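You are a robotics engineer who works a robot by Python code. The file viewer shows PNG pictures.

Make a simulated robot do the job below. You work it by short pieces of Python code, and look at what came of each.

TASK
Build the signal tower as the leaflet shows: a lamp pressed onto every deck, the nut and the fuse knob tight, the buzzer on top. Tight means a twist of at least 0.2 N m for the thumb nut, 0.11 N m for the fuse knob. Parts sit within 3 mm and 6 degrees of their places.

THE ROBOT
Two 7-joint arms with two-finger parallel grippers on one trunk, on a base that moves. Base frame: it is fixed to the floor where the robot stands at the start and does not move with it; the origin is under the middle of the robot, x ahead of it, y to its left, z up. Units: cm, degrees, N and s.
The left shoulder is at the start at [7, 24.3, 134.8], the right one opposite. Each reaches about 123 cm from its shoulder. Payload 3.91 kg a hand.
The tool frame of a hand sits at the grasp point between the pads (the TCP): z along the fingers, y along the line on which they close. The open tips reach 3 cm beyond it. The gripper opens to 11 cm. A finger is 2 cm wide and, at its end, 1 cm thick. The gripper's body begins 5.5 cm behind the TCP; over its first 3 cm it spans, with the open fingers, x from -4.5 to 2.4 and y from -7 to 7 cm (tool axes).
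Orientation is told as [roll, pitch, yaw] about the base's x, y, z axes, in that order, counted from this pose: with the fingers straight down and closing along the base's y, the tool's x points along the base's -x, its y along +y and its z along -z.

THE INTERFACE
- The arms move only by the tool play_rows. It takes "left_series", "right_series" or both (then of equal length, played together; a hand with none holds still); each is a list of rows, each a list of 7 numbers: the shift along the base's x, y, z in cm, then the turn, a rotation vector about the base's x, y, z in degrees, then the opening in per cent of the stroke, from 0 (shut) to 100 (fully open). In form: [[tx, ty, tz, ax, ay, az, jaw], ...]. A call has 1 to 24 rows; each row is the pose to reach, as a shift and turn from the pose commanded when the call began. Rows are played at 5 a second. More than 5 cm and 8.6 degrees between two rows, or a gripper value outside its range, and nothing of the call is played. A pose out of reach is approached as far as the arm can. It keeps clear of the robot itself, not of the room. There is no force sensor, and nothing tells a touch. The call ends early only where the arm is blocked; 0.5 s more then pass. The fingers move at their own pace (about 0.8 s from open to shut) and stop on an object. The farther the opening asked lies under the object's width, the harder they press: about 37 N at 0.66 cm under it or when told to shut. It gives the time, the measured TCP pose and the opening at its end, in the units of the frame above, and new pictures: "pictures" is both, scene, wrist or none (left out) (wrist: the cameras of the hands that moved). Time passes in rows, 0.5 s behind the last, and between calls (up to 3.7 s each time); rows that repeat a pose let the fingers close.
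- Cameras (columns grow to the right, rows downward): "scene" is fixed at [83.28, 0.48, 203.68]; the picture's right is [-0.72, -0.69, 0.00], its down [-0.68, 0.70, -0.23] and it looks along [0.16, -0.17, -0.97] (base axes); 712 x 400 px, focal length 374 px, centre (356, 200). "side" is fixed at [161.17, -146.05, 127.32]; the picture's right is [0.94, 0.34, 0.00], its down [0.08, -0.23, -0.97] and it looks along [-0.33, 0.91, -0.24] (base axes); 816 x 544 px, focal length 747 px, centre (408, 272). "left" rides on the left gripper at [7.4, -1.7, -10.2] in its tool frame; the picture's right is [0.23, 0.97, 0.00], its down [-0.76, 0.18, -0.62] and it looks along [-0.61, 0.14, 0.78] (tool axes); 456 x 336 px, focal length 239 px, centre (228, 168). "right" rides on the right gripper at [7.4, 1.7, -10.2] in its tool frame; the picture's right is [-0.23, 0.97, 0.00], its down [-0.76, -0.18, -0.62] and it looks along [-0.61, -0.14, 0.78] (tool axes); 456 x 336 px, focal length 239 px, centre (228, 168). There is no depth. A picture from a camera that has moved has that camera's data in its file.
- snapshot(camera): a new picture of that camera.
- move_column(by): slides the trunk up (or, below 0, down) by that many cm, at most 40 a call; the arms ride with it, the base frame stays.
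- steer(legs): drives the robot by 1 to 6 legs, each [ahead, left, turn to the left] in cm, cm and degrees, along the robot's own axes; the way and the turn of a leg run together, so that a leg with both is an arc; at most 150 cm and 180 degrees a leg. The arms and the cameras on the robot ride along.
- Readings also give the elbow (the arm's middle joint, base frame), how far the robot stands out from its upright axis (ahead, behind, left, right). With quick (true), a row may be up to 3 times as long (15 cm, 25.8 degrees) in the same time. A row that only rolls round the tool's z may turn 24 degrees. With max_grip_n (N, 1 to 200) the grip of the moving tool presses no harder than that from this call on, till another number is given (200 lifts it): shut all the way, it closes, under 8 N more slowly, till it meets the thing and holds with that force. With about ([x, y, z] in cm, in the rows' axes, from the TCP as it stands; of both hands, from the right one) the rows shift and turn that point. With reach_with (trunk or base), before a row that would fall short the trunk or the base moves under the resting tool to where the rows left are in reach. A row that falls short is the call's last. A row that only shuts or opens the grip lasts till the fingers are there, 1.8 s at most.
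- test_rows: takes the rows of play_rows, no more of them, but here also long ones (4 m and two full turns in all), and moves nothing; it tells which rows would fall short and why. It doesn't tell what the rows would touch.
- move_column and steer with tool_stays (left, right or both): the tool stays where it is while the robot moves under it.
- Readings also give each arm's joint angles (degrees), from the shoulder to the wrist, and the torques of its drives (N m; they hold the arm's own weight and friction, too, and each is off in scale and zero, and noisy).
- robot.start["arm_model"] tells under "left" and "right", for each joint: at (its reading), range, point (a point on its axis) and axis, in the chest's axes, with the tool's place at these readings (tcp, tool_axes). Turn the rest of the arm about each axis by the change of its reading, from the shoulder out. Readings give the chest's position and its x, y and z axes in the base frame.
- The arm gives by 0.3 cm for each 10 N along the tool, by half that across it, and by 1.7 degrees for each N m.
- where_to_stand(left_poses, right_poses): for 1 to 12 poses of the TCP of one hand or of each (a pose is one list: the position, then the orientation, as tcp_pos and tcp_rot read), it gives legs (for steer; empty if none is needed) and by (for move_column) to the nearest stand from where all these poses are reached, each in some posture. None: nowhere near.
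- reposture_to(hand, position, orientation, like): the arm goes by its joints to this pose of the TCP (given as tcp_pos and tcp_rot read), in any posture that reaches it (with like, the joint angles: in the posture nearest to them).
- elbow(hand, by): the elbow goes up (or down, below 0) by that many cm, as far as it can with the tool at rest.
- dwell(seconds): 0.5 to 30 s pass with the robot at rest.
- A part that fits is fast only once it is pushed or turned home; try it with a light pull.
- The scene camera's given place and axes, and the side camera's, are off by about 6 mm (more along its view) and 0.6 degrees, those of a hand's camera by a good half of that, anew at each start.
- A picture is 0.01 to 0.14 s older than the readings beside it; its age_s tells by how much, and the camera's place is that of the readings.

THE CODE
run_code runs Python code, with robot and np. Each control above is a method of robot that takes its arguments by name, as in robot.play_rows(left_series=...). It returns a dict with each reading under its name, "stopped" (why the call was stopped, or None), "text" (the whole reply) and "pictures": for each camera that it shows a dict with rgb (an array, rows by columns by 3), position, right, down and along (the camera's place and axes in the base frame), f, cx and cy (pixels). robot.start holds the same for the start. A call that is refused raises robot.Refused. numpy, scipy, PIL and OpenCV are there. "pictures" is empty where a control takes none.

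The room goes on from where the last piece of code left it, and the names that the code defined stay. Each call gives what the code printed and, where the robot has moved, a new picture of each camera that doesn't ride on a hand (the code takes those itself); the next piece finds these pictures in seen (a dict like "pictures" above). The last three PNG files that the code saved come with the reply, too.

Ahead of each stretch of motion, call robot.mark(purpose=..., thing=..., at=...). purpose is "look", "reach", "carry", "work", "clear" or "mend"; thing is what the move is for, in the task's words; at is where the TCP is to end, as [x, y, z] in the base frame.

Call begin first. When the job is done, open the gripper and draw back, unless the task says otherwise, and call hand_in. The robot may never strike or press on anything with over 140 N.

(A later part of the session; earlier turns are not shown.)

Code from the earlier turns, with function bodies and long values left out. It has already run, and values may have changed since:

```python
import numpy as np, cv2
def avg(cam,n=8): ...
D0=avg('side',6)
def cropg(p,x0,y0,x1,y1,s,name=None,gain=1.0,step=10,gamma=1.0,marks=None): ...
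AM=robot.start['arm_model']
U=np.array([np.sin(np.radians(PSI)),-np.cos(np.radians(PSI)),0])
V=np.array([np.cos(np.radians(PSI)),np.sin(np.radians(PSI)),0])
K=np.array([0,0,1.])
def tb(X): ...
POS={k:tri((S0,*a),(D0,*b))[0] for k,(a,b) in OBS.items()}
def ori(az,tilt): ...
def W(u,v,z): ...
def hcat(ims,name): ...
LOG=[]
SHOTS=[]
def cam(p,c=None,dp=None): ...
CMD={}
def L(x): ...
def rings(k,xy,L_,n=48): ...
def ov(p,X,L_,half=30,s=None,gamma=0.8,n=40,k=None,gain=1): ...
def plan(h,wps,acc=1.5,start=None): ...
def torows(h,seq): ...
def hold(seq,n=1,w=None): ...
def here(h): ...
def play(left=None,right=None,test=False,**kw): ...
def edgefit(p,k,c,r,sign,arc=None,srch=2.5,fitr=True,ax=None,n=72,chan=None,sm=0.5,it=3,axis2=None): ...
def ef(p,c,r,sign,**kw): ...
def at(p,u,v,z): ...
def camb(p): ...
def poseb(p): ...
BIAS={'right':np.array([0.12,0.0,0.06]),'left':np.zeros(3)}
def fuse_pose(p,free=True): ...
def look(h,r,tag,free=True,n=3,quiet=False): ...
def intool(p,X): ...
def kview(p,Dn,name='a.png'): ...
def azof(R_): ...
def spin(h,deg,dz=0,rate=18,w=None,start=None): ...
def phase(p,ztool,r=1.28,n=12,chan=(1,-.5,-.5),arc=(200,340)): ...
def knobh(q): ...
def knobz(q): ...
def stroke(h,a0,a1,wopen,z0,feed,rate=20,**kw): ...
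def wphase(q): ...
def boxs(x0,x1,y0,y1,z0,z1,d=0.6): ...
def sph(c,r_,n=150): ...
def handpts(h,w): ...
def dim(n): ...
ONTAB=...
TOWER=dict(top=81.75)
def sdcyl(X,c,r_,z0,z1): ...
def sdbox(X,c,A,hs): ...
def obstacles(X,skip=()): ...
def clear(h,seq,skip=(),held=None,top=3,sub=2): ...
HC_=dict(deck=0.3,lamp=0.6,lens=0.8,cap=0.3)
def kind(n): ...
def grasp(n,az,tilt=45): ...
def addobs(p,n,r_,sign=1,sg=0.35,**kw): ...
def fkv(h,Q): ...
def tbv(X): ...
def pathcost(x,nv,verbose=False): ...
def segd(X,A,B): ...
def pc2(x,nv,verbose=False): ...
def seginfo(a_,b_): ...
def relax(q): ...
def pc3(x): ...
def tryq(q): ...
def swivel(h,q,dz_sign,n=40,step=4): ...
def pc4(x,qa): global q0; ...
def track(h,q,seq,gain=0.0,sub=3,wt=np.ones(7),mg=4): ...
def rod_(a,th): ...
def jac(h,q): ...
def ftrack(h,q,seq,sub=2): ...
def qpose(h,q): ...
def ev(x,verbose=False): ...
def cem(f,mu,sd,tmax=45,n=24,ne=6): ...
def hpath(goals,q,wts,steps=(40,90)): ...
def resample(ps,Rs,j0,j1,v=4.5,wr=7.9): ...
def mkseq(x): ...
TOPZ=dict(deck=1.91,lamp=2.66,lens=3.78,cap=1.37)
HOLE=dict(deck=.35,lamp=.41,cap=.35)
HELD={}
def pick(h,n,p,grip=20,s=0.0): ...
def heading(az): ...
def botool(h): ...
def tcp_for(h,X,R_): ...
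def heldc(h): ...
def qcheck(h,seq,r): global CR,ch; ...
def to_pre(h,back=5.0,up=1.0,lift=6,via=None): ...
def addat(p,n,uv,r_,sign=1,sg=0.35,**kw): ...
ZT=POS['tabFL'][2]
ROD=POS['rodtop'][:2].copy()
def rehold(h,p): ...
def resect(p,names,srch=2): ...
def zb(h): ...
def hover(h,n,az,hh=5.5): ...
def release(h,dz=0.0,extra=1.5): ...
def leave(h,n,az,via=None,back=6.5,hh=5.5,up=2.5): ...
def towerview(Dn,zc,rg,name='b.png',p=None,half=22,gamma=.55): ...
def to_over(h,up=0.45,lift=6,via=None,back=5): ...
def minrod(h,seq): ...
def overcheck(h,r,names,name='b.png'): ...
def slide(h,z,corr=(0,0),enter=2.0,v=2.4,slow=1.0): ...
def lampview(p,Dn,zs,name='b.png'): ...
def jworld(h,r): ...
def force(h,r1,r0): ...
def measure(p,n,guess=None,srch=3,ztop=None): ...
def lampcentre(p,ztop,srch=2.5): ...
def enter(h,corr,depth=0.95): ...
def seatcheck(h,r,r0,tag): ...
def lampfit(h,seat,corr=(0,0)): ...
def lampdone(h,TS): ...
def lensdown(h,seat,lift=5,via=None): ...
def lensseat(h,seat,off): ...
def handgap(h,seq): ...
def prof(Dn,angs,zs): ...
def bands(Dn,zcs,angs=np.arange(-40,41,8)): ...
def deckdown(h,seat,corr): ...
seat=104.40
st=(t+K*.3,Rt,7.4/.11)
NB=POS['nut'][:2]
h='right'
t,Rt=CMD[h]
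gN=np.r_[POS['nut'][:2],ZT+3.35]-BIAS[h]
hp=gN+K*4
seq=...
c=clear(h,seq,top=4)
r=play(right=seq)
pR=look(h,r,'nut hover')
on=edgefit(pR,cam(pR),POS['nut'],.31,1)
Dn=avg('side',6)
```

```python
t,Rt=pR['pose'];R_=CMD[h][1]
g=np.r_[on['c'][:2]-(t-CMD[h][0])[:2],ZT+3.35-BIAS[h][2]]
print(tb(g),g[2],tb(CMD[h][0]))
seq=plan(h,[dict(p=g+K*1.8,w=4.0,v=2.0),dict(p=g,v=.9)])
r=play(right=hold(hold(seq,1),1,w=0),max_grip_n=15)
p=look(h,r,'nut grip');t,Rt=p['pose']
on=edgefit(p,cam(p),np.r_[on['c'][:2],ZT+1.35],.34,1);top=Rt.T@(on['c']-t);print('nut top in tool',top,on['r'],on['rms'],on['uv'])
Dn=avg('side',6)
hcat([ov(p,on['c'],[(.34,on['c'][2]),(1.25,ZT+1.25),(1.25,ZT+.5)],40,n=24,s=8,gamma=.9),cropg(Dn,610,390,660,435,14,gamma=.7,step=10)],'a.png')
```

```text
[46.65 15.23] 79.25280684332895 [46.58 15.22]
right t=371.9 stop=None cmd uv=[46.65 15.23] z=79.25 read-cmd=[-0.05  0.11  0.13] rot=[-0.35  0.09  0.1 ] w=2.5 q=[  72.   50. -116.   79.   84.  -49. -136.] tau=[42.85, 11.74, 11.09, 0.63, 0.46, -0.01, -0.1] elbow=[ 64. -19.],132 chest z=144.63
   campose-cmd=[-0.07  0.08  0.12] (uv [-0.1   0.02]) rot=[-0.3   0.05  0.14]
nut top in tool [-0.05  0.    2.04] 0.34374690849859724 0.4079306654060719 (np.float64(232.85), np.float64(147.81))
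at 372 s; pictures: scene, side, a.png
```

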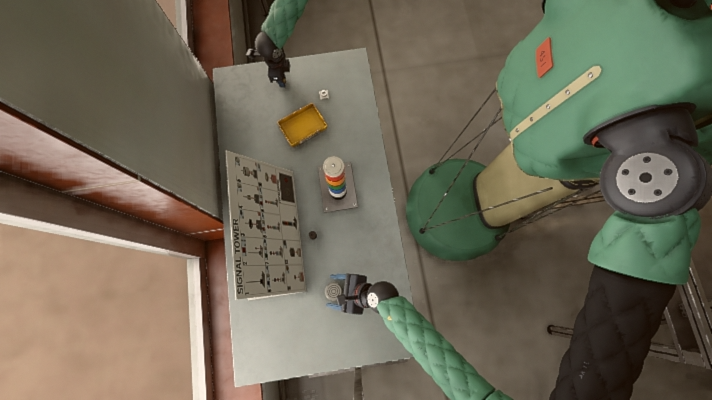

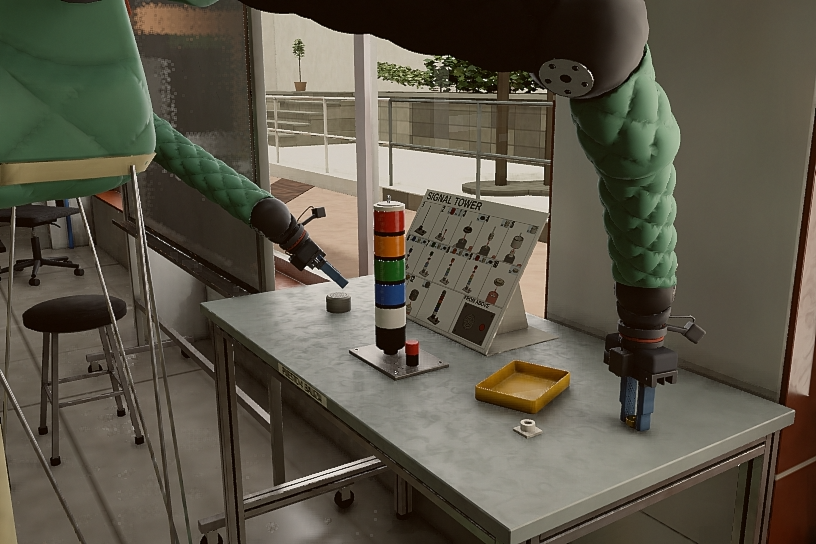

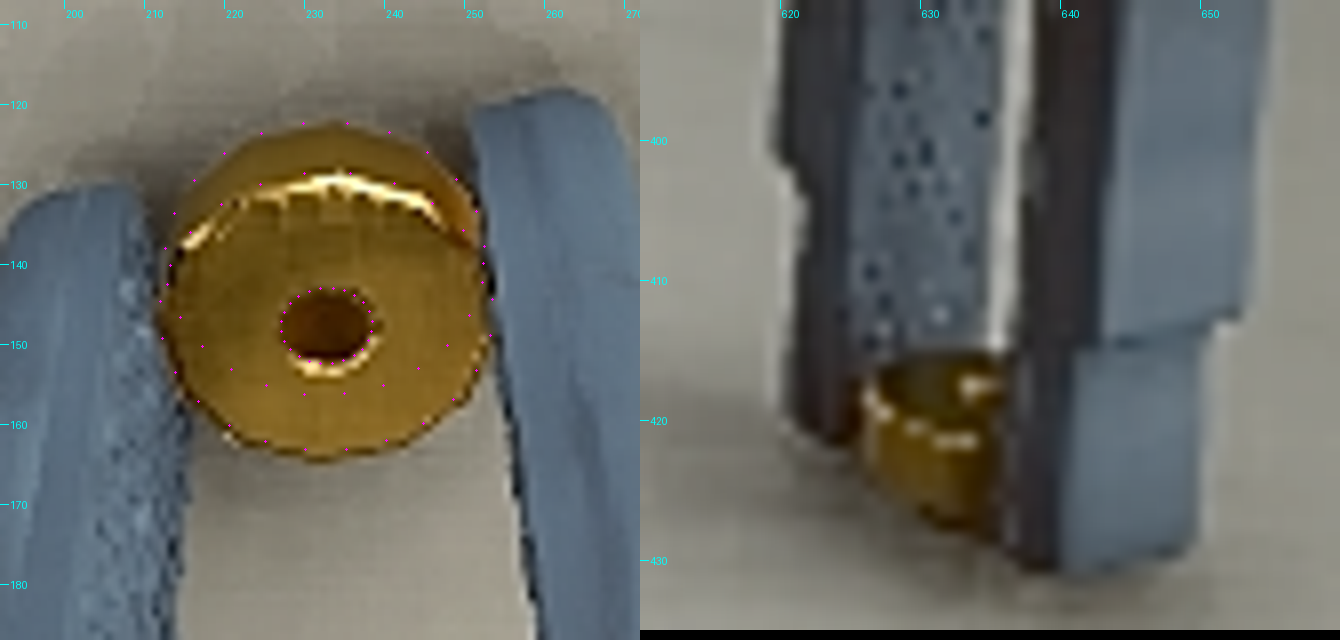

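```python
TOPZ['nut']=1.35;HOLE['nut']=.34;TOPZ['buzzer']=3.5;HC_['buzzer']=0.9
def kind(n): return n[:4] if n[:4] in('deck','lamp') else n if n in('cap','nut','buzzer') else 'lens'
HELD[h]=dict(n='nut',top=np.array([-0.08,0,2.04]),up=np.array([0,0,-1.]),uv=np.array(on['uv']),w=2.5);ONTAB.remove('nut')
AZN=62;R_=ori(AZN,0);t,Rt=CMD[h]
ov_=tcp_for(h,np.r_[ROD+(U*0.0+V*0.0)[:2],POS['rodtop'][2]+0.55-BIAS[h][2]],R_)
seq=plan(h,[dict(p=t+K*1.0,v=1.0),dict(p=t+K*9,b=6,v=3.5),dict(p=W(13,4,112.8),R=ori(45,0),b=9),dict(p=ov_+K*1.2,R=R_,b=1.0,v=3),dict(p=ov_,v=.6)])
c=clear(h,seq,held=heldc(h),skip=('rod','table'));print(c,'rod',minrod(h,seq),qcheck(h,seq,r))
play(right=seq,test=True)
```

```text
[('tower', (1.87, 20)), ('tray', (10.6, 0)), ('stand', (12.16, 0))] rod 1.69 21 rows end q [  93.   29. -110.  117.   84.  -72. -153.] margin [76. 52. 31. 26. 78. 43. 19.] |J6|min 49 dq 5 elbow [ 47.  -5. 146.]
21 rows; every row is in reach
at 372 s; pictures: scene, side
```

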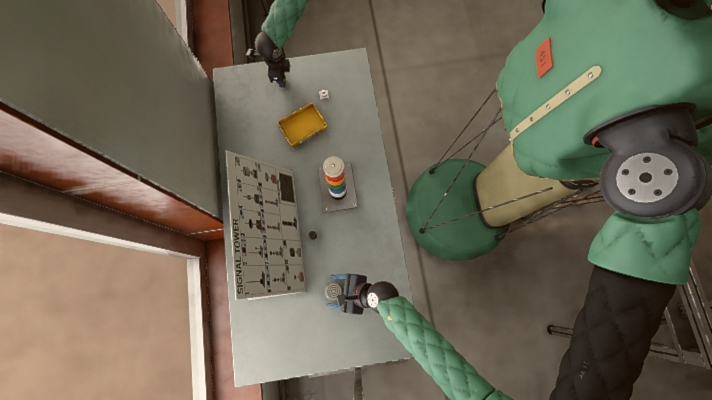

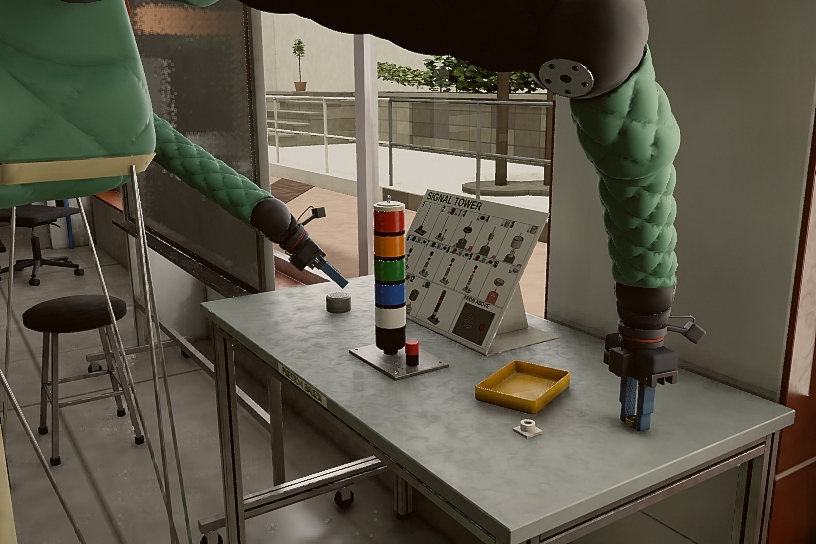

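```python
robot.mark(purpose='carry',thing='thumb nut',at=L(ov_-K*0.6))
r=play(right=seq)
p=look(h,r,'nut over');t,Rt=p['pose']
on2=edgefit(p,cam(p),t+Rt@np.array([-.05,0,2.04]),.34,1);print('nut uv',on2['uv'],'was',on['uv'])
b_=t+Rt@botool(h);print('nut bottom',tb(b_),b_[2])
Dn=avg('side',8);Sn=avg('scene',6)
hcat([cropg(p,165,60,305,200,5,gamma=.9,step=10,marks=rings(cam(p),ROD,[(2.9,105.48),(2.2,105.8)],48)),cropg(Dn,370,176,410,216,17.5,gamma=.7,step=5,marks=rings(cam(D0),b_,[(1.25,b_[2]+.5),(.6,b_[2])],12))],'a.png')
```

```text
right t=377.0 stop=None cmd uv=[-0.07  0.04] z=111.06 read-cmd=[ 0.01 -0.02  0.05] rot=[-0.22  0.01 -0.1 ] w=2.49 q=[  93.   29. -110.  118.   83.  -72. -152.] tau=[48.04, 1.91, 16.52, 4.29, 0.34, -0.13, -0.15] elbow=[47. -5.],147 chest z=145.02
   campose-cmd=[ 0.08 -0.07  0.08] (uv [ 0.1 -0. ]) rot=[-0.18 -0.07 -0.13]
nut uv (np.float64(233.11), np.float64(148.35)) was (np.float64(232.85), np.float64(147.81))
nut bottom [0.09 0.03] 107.7309084944361
at 377 s; pictures: scene, side, a.png
```

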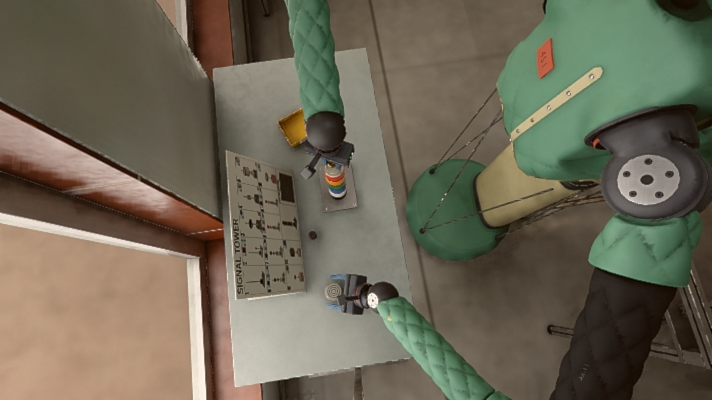

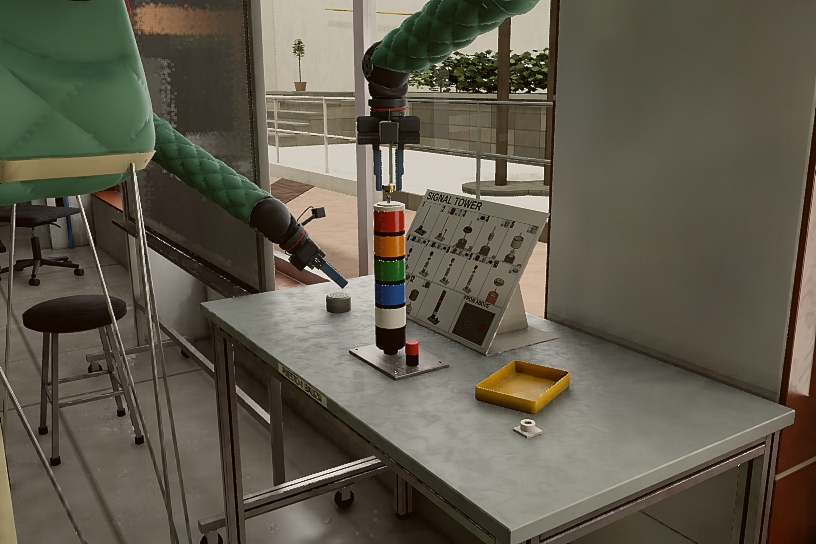

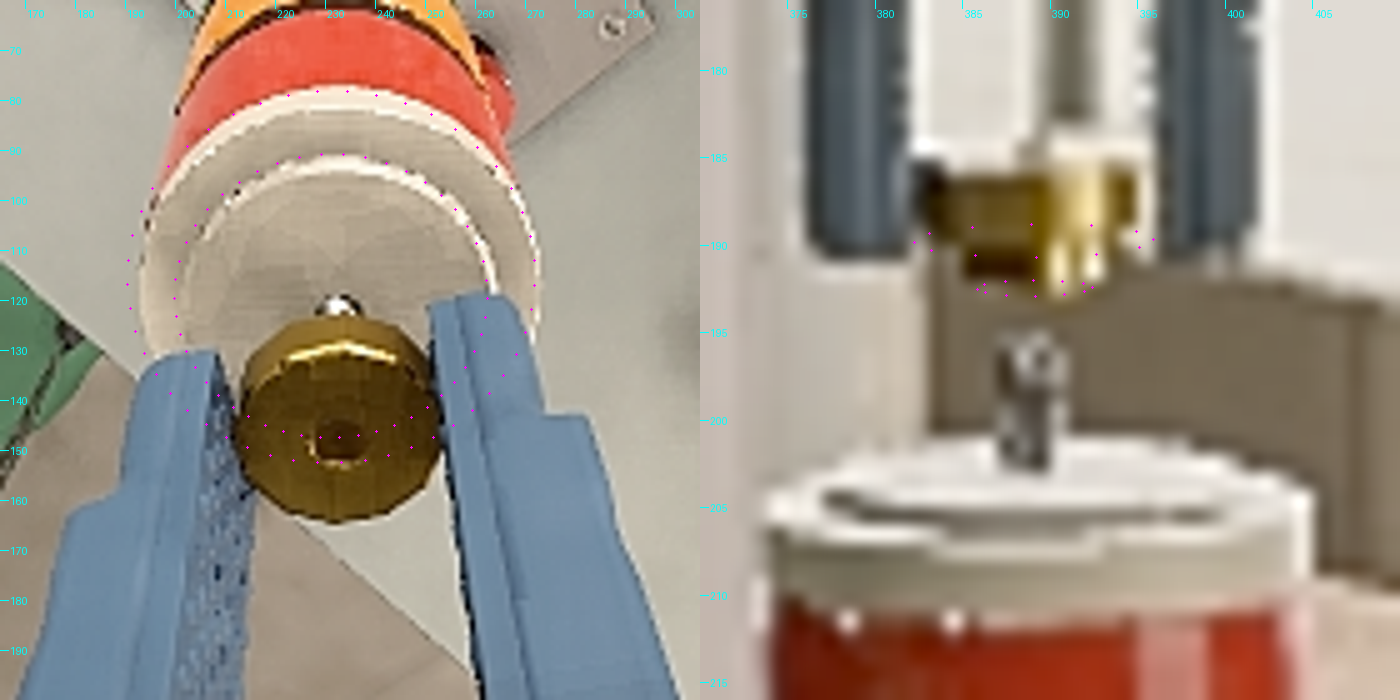

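```python
p=look(h,r,'nut over',n=8,quiet=True);t,Rt=p['pose'];k=cam(p)
# cap sizes from the hover / grip pictures
for i,s in enumerate(SHOTS):
    if s['tag'] in('cap hover','cap grip'):
        oc=measure(s,'cap');f1=edgefit(s,cam(s),np.r_[oc['c'][:2],ZT+1.05],2.9,-1,arc=[(40,140),(230,310)],n=120);f2=edgefit(s,cam(s),oc['c'],2.2,-1,arc=[(180,340)],n=120)
        print(s['tag'],f1['r'],f2['r'],f2['rms'],tb(f2['c'])-tb(oc['c']))
for zc in (105.65,105.8,105.95):
    # flange sides, lens/cap seam, and the hole's near edge
    a=edgefit(p,k,np.r_[ROD,zc-1.1],2.9,-1,arc=[(30,150)],chan=[-1,.5,.5],fitr=False,n=180,srch=4)
    b=edgefit(p,k,np.r_[ROD,zc-.33],2.9,-1,arc=[(165,195),(350,20)],fitr=False,n=180,srch=3)
    c=edgefit(p,k,np.r_[ROD,zc],2.2,0,arc=[(30,150)],fitr=False,n=180,srch=3)
    print(zc,'seam',tb(a['c']),'%.2f'%a['rms'],'sides',tb(b['c']),'%.2f'%b['rms'],'step',tb(c['c']),'%.2f'%c['rms'])
b_=t+Rt@botool(h);print('nut',tb(b_),'heading',tb(np.r_[ROD,0]+heading(AZN)))
hcat([cropg(p,185,70,280,170,9,gamma=1.1,step=10,marks=rings(k,b_[:2],[(2.9,104.7),(2.9,105.48),(2.2,105.8),(.34,105.8)],48))],'a.png')
```

```text
cap hover 2.886370228582187 2.171505531664915 0.33517495250262735 [0.02 0.01]
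cap grip 2.8823648518756326 2.1560488310351453 0.2256185071419422 [-0.  0.]
105.65 seam [ 0.25 -0.06] 0.18 sides [ 0.28 -0.05] 0.28 step [0.15 0.02] 0.42
105.8 seam [ 0.22 -0.04] 0.23 sides [ 0.26 -0.03] 0.32 step [0.1  0.06] 0.41
105.95 seam [ 0.18 -0.01] 0.26 sides [ 0.25 -0.03] 0.66 step [0.06 0.09] 0.42
nut [0.09 0.03] heading [-0.88  0.47]
at 377 s; pictures: a.png
```

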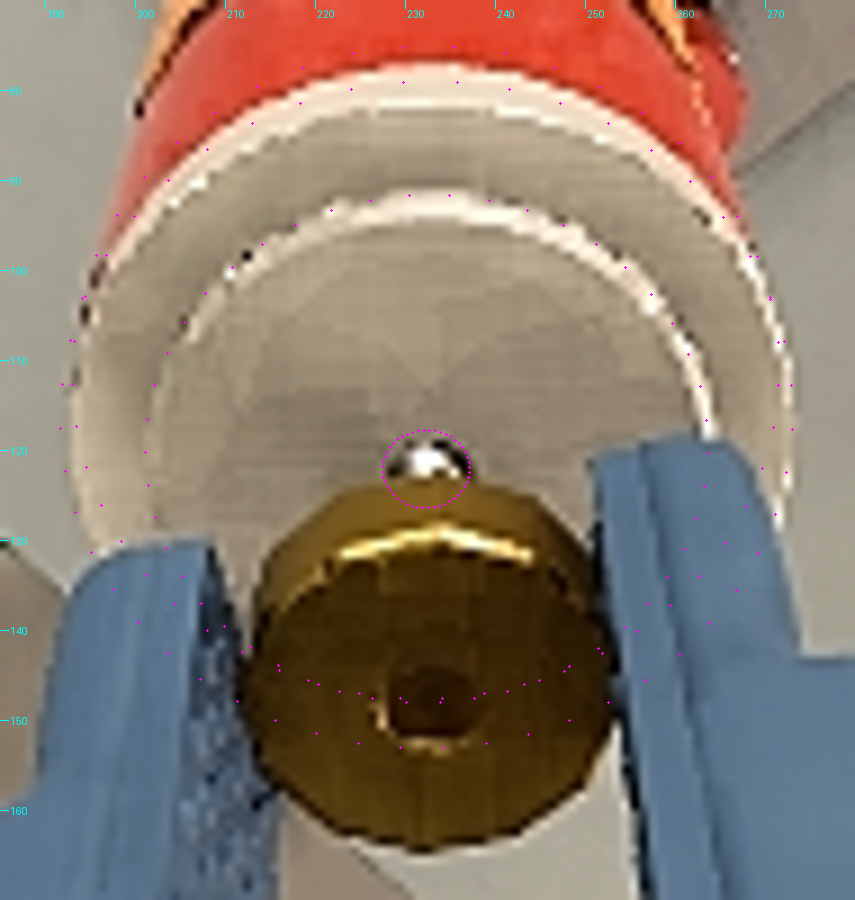

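```python
r0=r
t=CMD[h][0]+U*0.115+V*-0.04
dz=zb(h)-(107.17-0.3)
r=play(right=plan(h,[dict(p=t-K*0.05,v=.3),dict(p=t-K*dz,v=.3)]))
def nutview(tag,name='a.png',n=4):
    p=look(h,LOG[-1],tag,free=False,n=n);t,Rt=p['pose'];Dn=avg('side',6);b_=t+Rt@botool(h)
    print('nut bottom by hand %.2f'%b_[2],tb(b_))
    hcat([cropg(p,185,70,280,175,6.6,gamma=.8,step=10),cropg(Dn,370,176,410,216,17.3,gamma=.7,step=5)],name);return p,Dn
p,Dn=nutview('nut on');print(force(h,r,r0))
```

```text
right t=377.9 stop=None cmd uv=[ 0.04 -0.  ] z=110.21 read-cmd=[ 0.02 -0.07  0.27] rot=[-0.27  0.1  -0.1 ] w=2.49 q=[  93.   29. -111.  118.   82.  -72. -152.] tau=[47.76, 2.23, 14.27, 1.63, 0.01, 0.07, -0.05] elbow=[47. -4.],146 chest z=145.03
   campose-cmd=[0.14 0.04 0.32] (uv [0.09 0.12]) rot=[-0.21  0.08 -0.08]
nut bottom by hand 107.11 [ 0.19 -0.02]
(array([ 0.47, -3.41,  4.37]), array([ 0.9, -0.2, -0.9, -0.6,  0.3,  0.1,  0.1]))
at 378 s; pictures: scene, side, a.png
```

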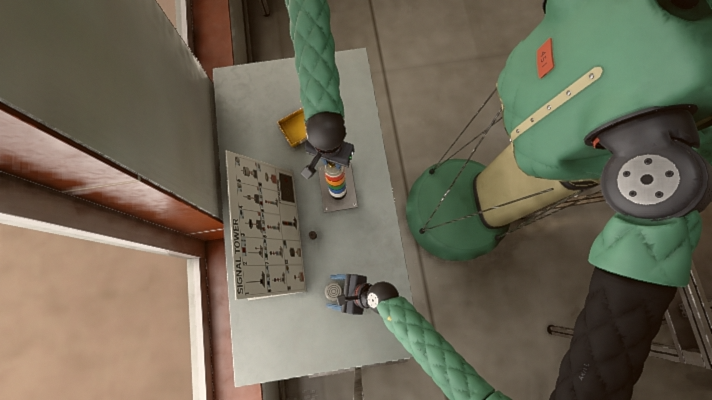

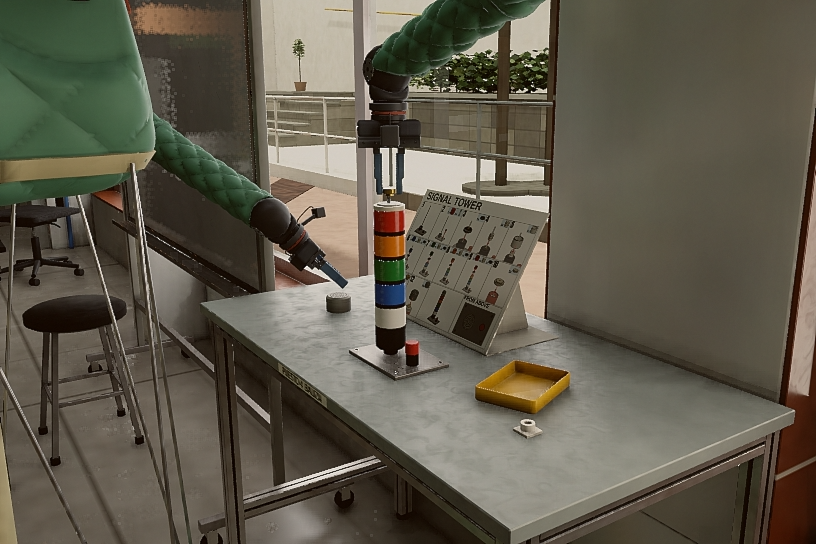

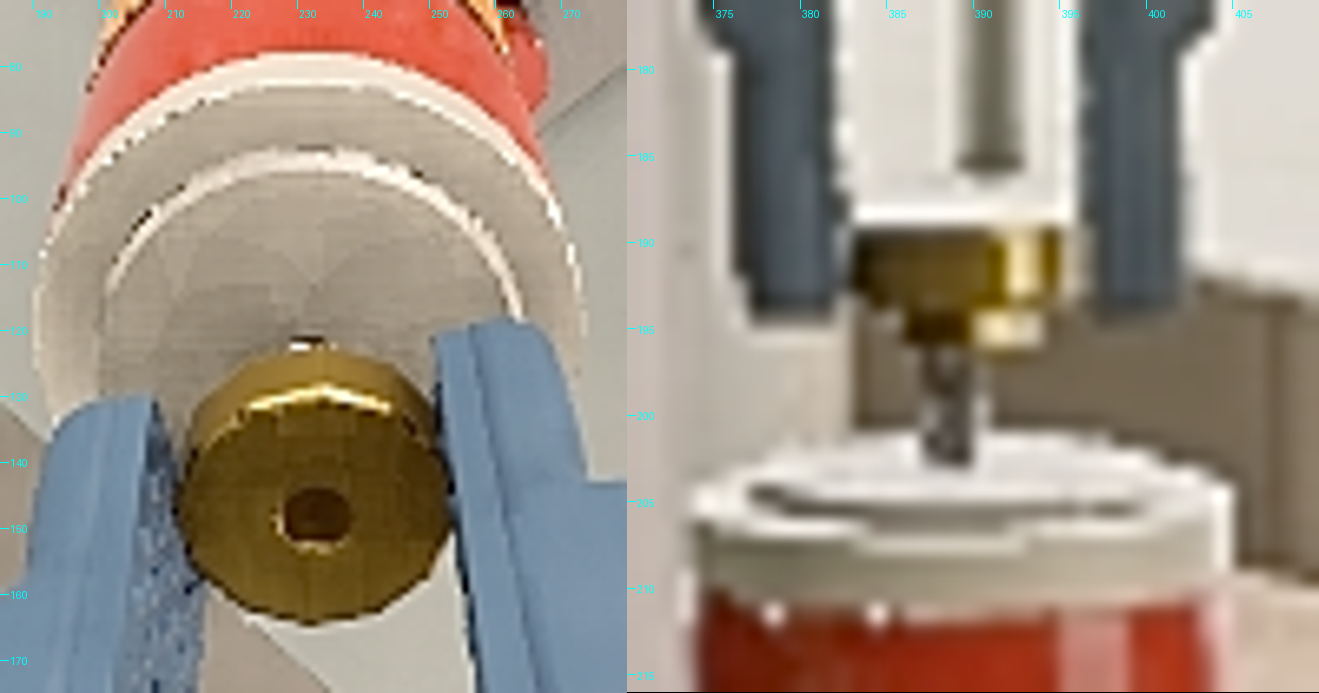

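```python
def capoff(p,zc=105.8,show=False):
    """cap centre minus nut axis, in table uv, as the hand camera sees it"""
    t,Rt=p['pose'];k=cam(p);b_=t+Rt@botool(h)
    a=edgefit(p,k,np.r_[b_[:2],zc-1.1],2.885,-1,arc=[(30,150)],chan=[-1,.5,.5],fitr=False,n=180,srch=4)
    out=tb(a['c'])-tb(b_)
    return out,a['rms']
pO=[s for s in SHOTS if s['tag']=='nut over'][-1]
print(capoff(pO),capoff(p))
def sidecen(Dn,rows,x0=378,x1=400):
    g=Dn['rgb'].astype(float);return [(y,(g[y,x0:x1,0]-g[y,x0:x1,2]).round(0).astype(int).tolist()) for y in rows]
for y,v in sidecen(Dn,(190,191,192,194,195)): print(y,v)
g=Dn['rgb'].astype(float).mean(2)
for y in (197,198,199,200,201,202): print(y,g[y,383:395].round(0))
```

```text
(array([ 0.11, -0.06]), 0.19491992475893327) (array([-0.06, -0.01]), 0.19834280358911568)
190 [-11, -14, -14, -10, -2, 10, 20, 29, 35, 39, 44, 49, 61, 78, 93, 89, 68, 49, 24, 1, -9, -11]
191 [-10, -14, -14, -10, -1, 14, 26, 37, 43, 49, 53, 59, 67, 81, 98, 95, 74, 53, 25, 2, -9, -11]
192 [-7, -11, -11, -7, 4, 16, 29, 37, 44, 50, 55, 60, 68, 82, 91, 86, 69, 48, 24, 3, -8, -10]
194 [12, 13, 14, 18, 24, 28, 29, 30, 31, 31, 32, 51, 80, 87, 73, 52, 39, 34, 26, 18, 15, 14]
195 [21, 25, 28, 30, 31, 31, 31, 30, 26, 25, 31, 47, 70, 76, 62, 42, 33, 31, 29, 27, 26, 27]
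197 [53. 65. 67. 72. 29. 46. 38. 82. 61. 63. 64. 65.]
198 [54. 62. 65. 69. 40. 23. 43. 85. 61. 66. 66. 66.]
199 [ 50.  59.  64.  65.  85.  52.  47. 144.  59.  60.  62.  63.]
200 [ 46.  49.  56.  65. 103.  45.  52. 133.  56.  56.  54.  59.]
201 [160. 165. 196. 212.  43.  57.  49. 195. 220. 222. 203. 210.]
202 [210. 207. 206. 221.  96.  50.  42. 201. 207. 207. 206. 211.]
at 378 s; pictures: none, as the robot has not moved
```

```python
p=look(h,LOG[-1],'nut on',free=False,n=8,quiet=True);t,Rt=p['pose'];k=cam(p);b_=t+Rt@botool(h)
hcat([cropg(p,185,70,280,170,9,gamma=1.1,step=10,marks=rings(k,b_[:2],[(2.885,104.7),(2.885,105.45),(2.16,105.8),(.34,105.8)],48))],'a.png')
for q in (pO,p):
    t,Rt=q['pose'];k=cam(q);b_=t+Rt@botool(h);hd=heading(AZN);rt=np.cross(hd,K)
    a=edgefit(q,k,np.r_[b_[:2],104.7],2.885,-1,arc=[(20,160)],chan=[-1,.5,.5],fitr=False,n=180,srch=4)
    b=edgefit(q,k,np.r_[a['c'][:2],105.42],2.885,-1,arc=[(168,195),(352,15)],chan=[1,0,0],fitr=True,n=360,srch=3)
    c=edgefit(q,k,np.r_[a['c'][:2],105.8],2.16,+1,arc=[(10,150)],fitr=False,n=180,srch=2)
    print([(round((x['c']-b_)@hd,2),round((x['c']-b_)@rt,2),round(x['r'],2),round(x['rms'],2)) for x in(a,b,c)])
```

```text
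[(np.float64(-0.13), np.float64(0.0), 2.88, 0.2), (np.float64(-0.14), np.float64(0.02), np.float64(2.89), 0.19), (np.float64(-0.14), np.float64(-0.0), 2.16, 0.22)]
[(np.float64(0.05), np.float64(-0.04), 2.88, 0.2), (np.float64(0.12), np.float64(-0.03), np.float64(2.9), 0.32), (np.float64(0.03), np.float64(-0.05), 2.16, 0.12)]
at 378 s; pictures: a.png
```

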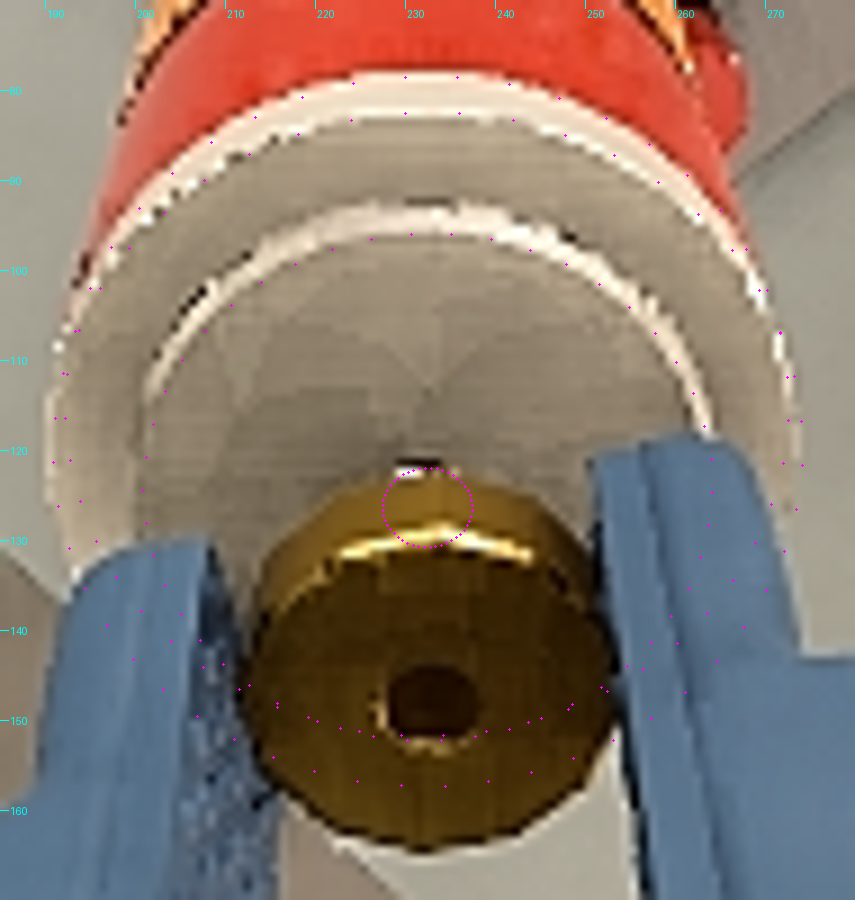

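```python
def spinabout(h,deg,dz,ex,shift=np.zeros(3),rate=16):
    t,Rt,j=here(h)[0];A=t+Rt@ex;s=spin(h,deg,dz,rate=rate);out=[]
    for i,(q,R_,jj) in enumerate(s):
        f=min(1,(i+1)/3);out.append((np.r_[(A+shift*f-R_@ex)[:2],q[2]],R_,jj))
    return out
hd=heading(AZN);rt=np.cross(hd,K)
seq=spinabout(h,-302,-0.06,np.array([-0.07,0,0]),hd*0.04-rt*0.05)
play(right=seq,test=True)
robot.mark(purpose='work',thing='thumb nut',at=L(seq[-1][0]))
r1=r;r=play(right=seq)
p,Dn=nutview('nut turn1');print(force(h,r,r0))
```

```text
20 rows; right hand would fall short: row 12, 13, 14, 15, 16, 17, 18, 19, 20 (row 12: joint 7 at its end (1 is at the shoulder); short by 0.0 cm and 156.0 degrees; another posture of the arm reaches the last pose; with reach_with the robot looks for a place from which the rows are in reach)
right t=382.3 stop=None cmd uv=[-0.01 -0.1 ] z=110.15 read-cmd=[0.08 0.04 0.08] rot=[ 0.07 -0.21 -0.2 ] w=2.49 q=[ 77.  32. -94. 118.  75. -86. 148.] tau=[45.93, 2.08, 16.26, 4.42, 0.24, -0.18, -0.19] elbow=[50. -7.],134 chest z=145.0
   campose-cmd=[ 0.23 -0.09  0.12] (uv [0.24 0.06]) rot=[ 0.06 -0.12 -0.15]
nut bottom by hand 106.86 [0.2  0.02]
(array([0.03, 0.17, 2.25]), array([-0.9,  0.1,  0.8,  0.3, -0.1, -0.1, -0. ]))
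at 382 s; pictures: scene, side, a.png
```

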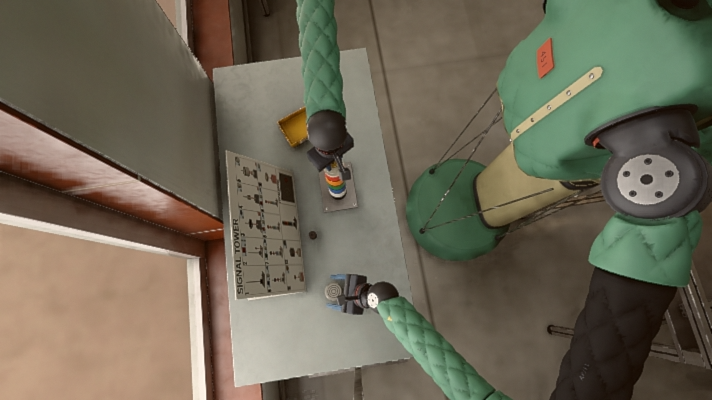

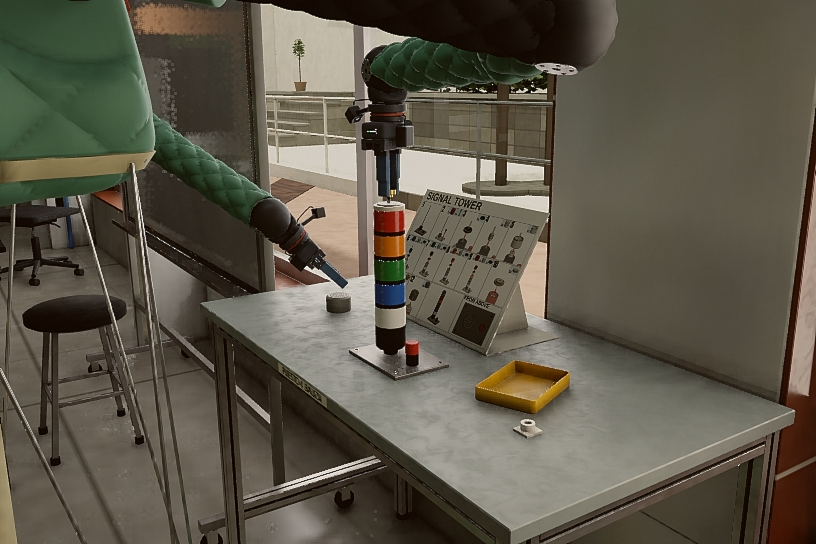

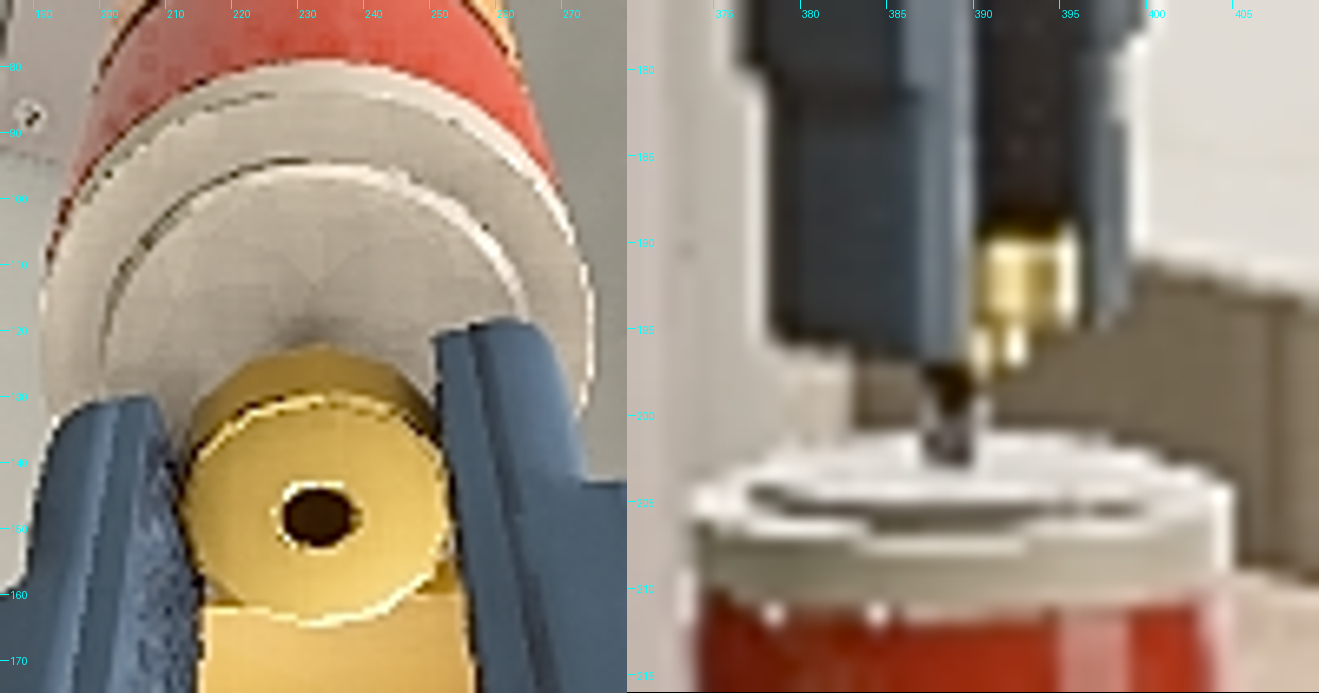

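```python
r1=r;t=CMD[h][0]
r=play(right=plan(h,[dict(p=t-K*0.3,v=.2)]))
p,Dn=nutview('nut probe');print(force(h,r,r1))
```

```text
right t=383.0 stop=None cmd uv=[-0.01 -0.1 ] z=109.85 read-cmd=[ 0.07 -0.05 -0.  ] rot=[ 0.09 -0.11  0.  ] w=2.49 q=[ 77.  32. -94. 118.  75. -86. 148.] tau=[46.09, 3.91, 16.09, 3.96, 0.32, -0.11, -0.15] elbow=[50. -7.],134 chest z=145.01
   campose-cmd=[ 0.24 -0.01  0.22] (uv [0.2  0.13]) rot=[ 0.16 -0.2  -0.07]
nut bottom by hand 106.57 [0.2  0.03]
(array([-1.11, -0.45,  0.2 ]), array([ 0.1,  1.1,  0. , -0.1,  0.2,  0.3,  0. ]))
at 383 s; pictures: scene, side, a.png
```

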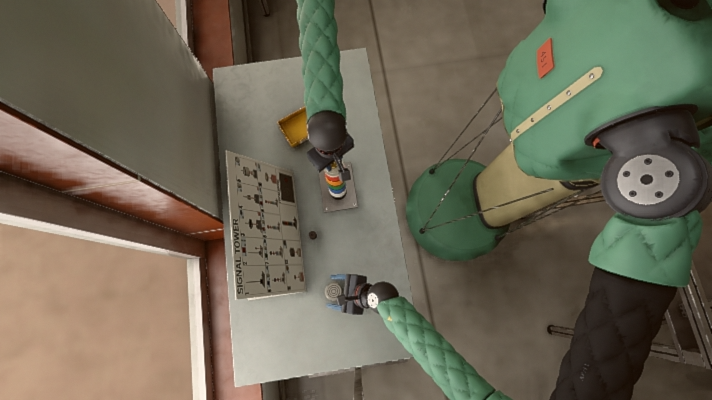

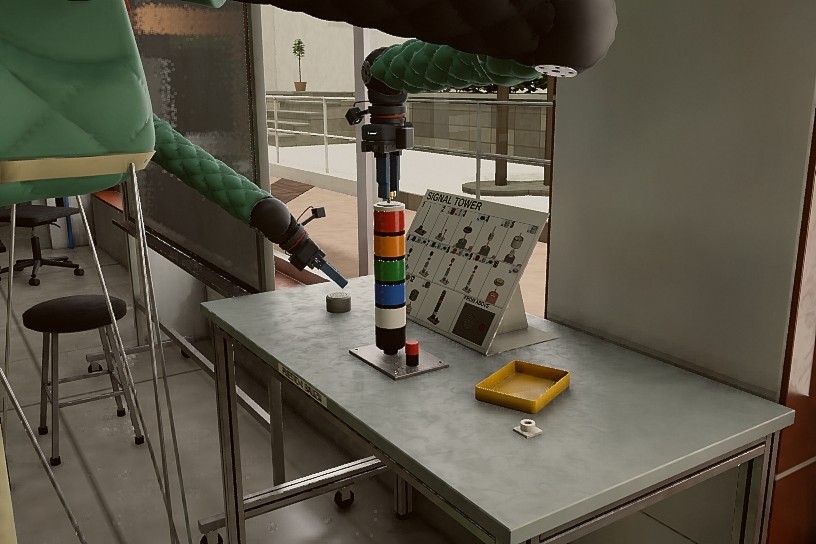

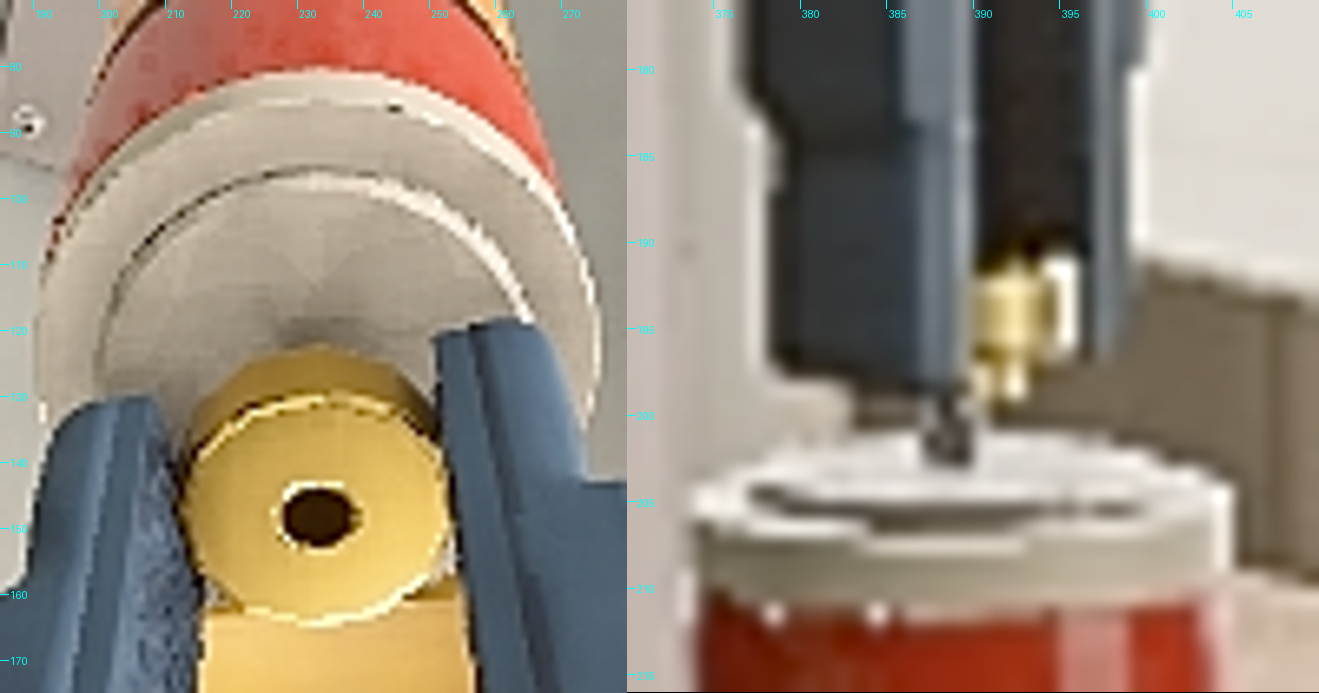

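```python
r1=r;t=CMD[h][0]
r=play(right=plan(h,[dict(p=t-K*0.55,v=.25)]))
p,Dn=nutview('nut probe2');print(force(h,r,r1))
```

```text
right t=383.8 stop=None cmd uv=[-0.01 -0.1 ] z=109.30 read-cmd=[-0.09 -0.05  0.27] rot=[ 0.09 -0.11  0.  ] w=2.49 q=[ 77.  32. -94. 118.  74. -86. 148.] tau=[44.25, 3.47, 14.03, 5.27, 0.31, 0.35, -0.02] elbow=[50. -7.],134 chest z=144.86
   campose-cmd=[ 0.12 -0.    0.38] (uv [0.1  0.07]) rot=[ 0.04 -0.31  0.13]
nut bottom by hand 106.23 [ 0.1  -0.05]
(array([1.64, 1.15, 3.21]), array([ 0.2,  0.6, -0.6,  1. , -0.2,  0.2,  0.1]))
at 384 s; pictures: scene, side, a.png
```

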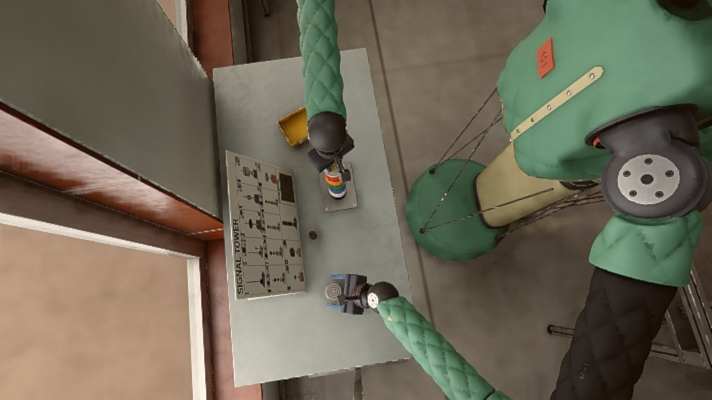

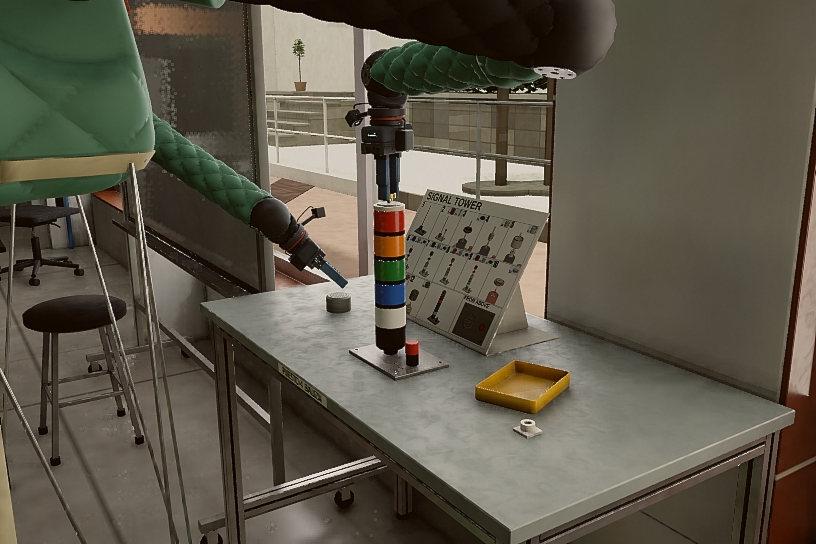

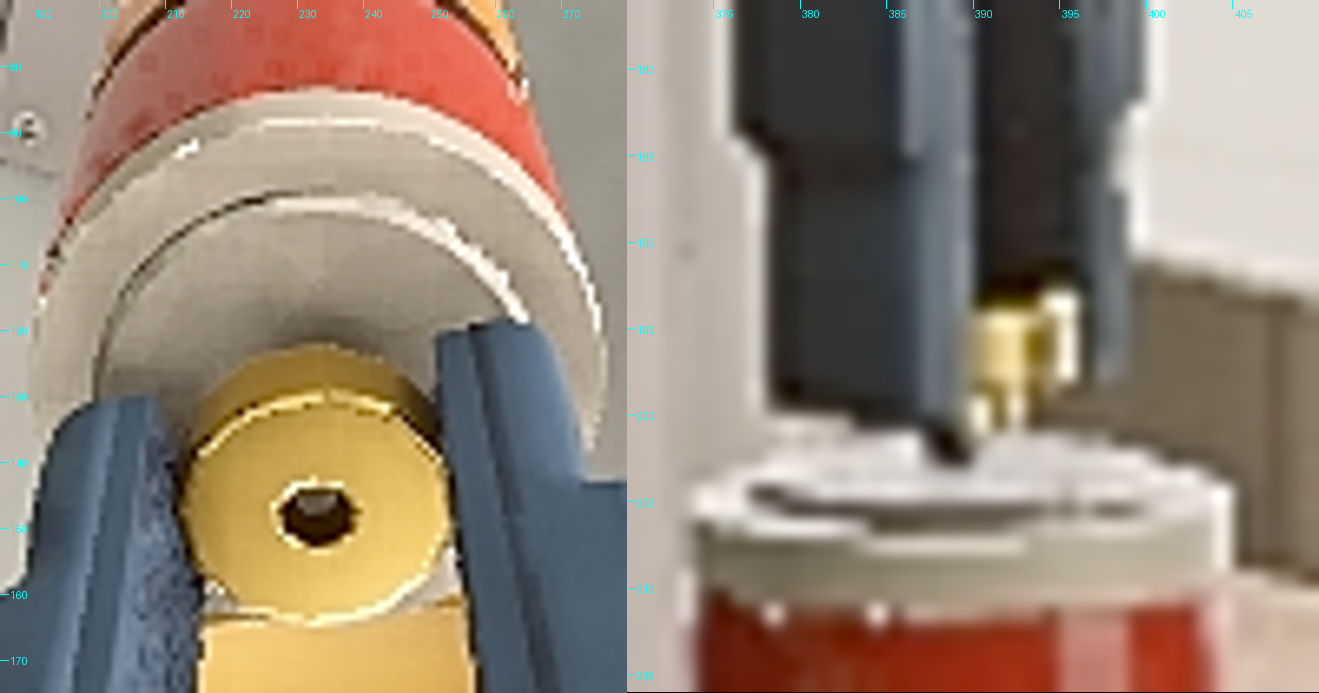

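```python
t,Rt=CMD[h];AX=(t+Rt@np.array([-0.07,0,0]))[:2];HELD[h]['top']=np.array([0,0,2.04])
def regrip(zn,a0=60,wopen=3.5,grip=15):
    t,Rt=CMD[h];back=(a0-azof(Rt))%360;z0=zn+3.39-BIAS[h][2]
    seq=[(np.r_[AX,z0],Rt,wopen/11*100)]*2
    seq+=spin(h,back,0,rate=22,start=seq[-1]);seq=hold(seq,1,w=0)
    return play(right=seq,max_grip_n=grip)
def turn(deg,pre=0.15,rate=20):
    s=spin(h,-deg,-deg/360*0.1,rate=rate)
    return play(right=[(q-K*pre*min(1,(i+1)/2),R_,j) for i,(q,R_,j) in enumerate(s)])
r=regrip(106.23);rA=r
pa=look(h,r,'nut regrip',free=False,n=4)
r=turn(300)
p,Dn=nutview('nut turn2','b.png');print(force(h,r,rA))
hcat([cropg(q,200,110,265,175,10,gamma=.8,step=10) for q in(pa,p)],'a.png')
```

```text
right t=388.7 stop=None cmd uv=[ 0.05 -0.06] z=109.57 read-cmd=[-0.11 -0.03 -0.01] rot=[-0.32 -0.02 -0.  ] w=2.5 q=[  92.   28. -112.  118.   82.  -71. -149.] tau=[48.48, 2.0, 16.06, 1.39, -0.53, -0.2, -0.19] elbow=[47. -4.],146 chest z=145.29
   campose-cmd=[ 0.   -0.06  0.06] (uv [ 0.04 -0.04]) rot=[-0.22  0.09  0.02]
right t=392.3 stop=None cmd uv=[ 0.05 -0.06] z=109.34 read-cmd=[-0.14  0.04  0.14] rot=[-0.06  0.31  0.  ] w=2.49 q=[ 75.  32. -92. 118.  73. -87. 147.] tau=[46.13, 6.69, 14.56, 2.56, -0.27, -0.49, -0.18] elbow=[50. -7.],133 chest z=145.43
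   campose-cmd=[0.08 0.01 0.24] (uv [0.06 0.05]) rot=[0.03 0.23 0.05]
nut bottom by hand 106.14 [-0.   -0.07]
(array([-4.26,  1.95,  1.88]), array([-0.7,  2.5,  0.6,  1. , -0.1,  0.5,  0. ]))
at 392 s; pictures: scene, side, b.png, a.png
```

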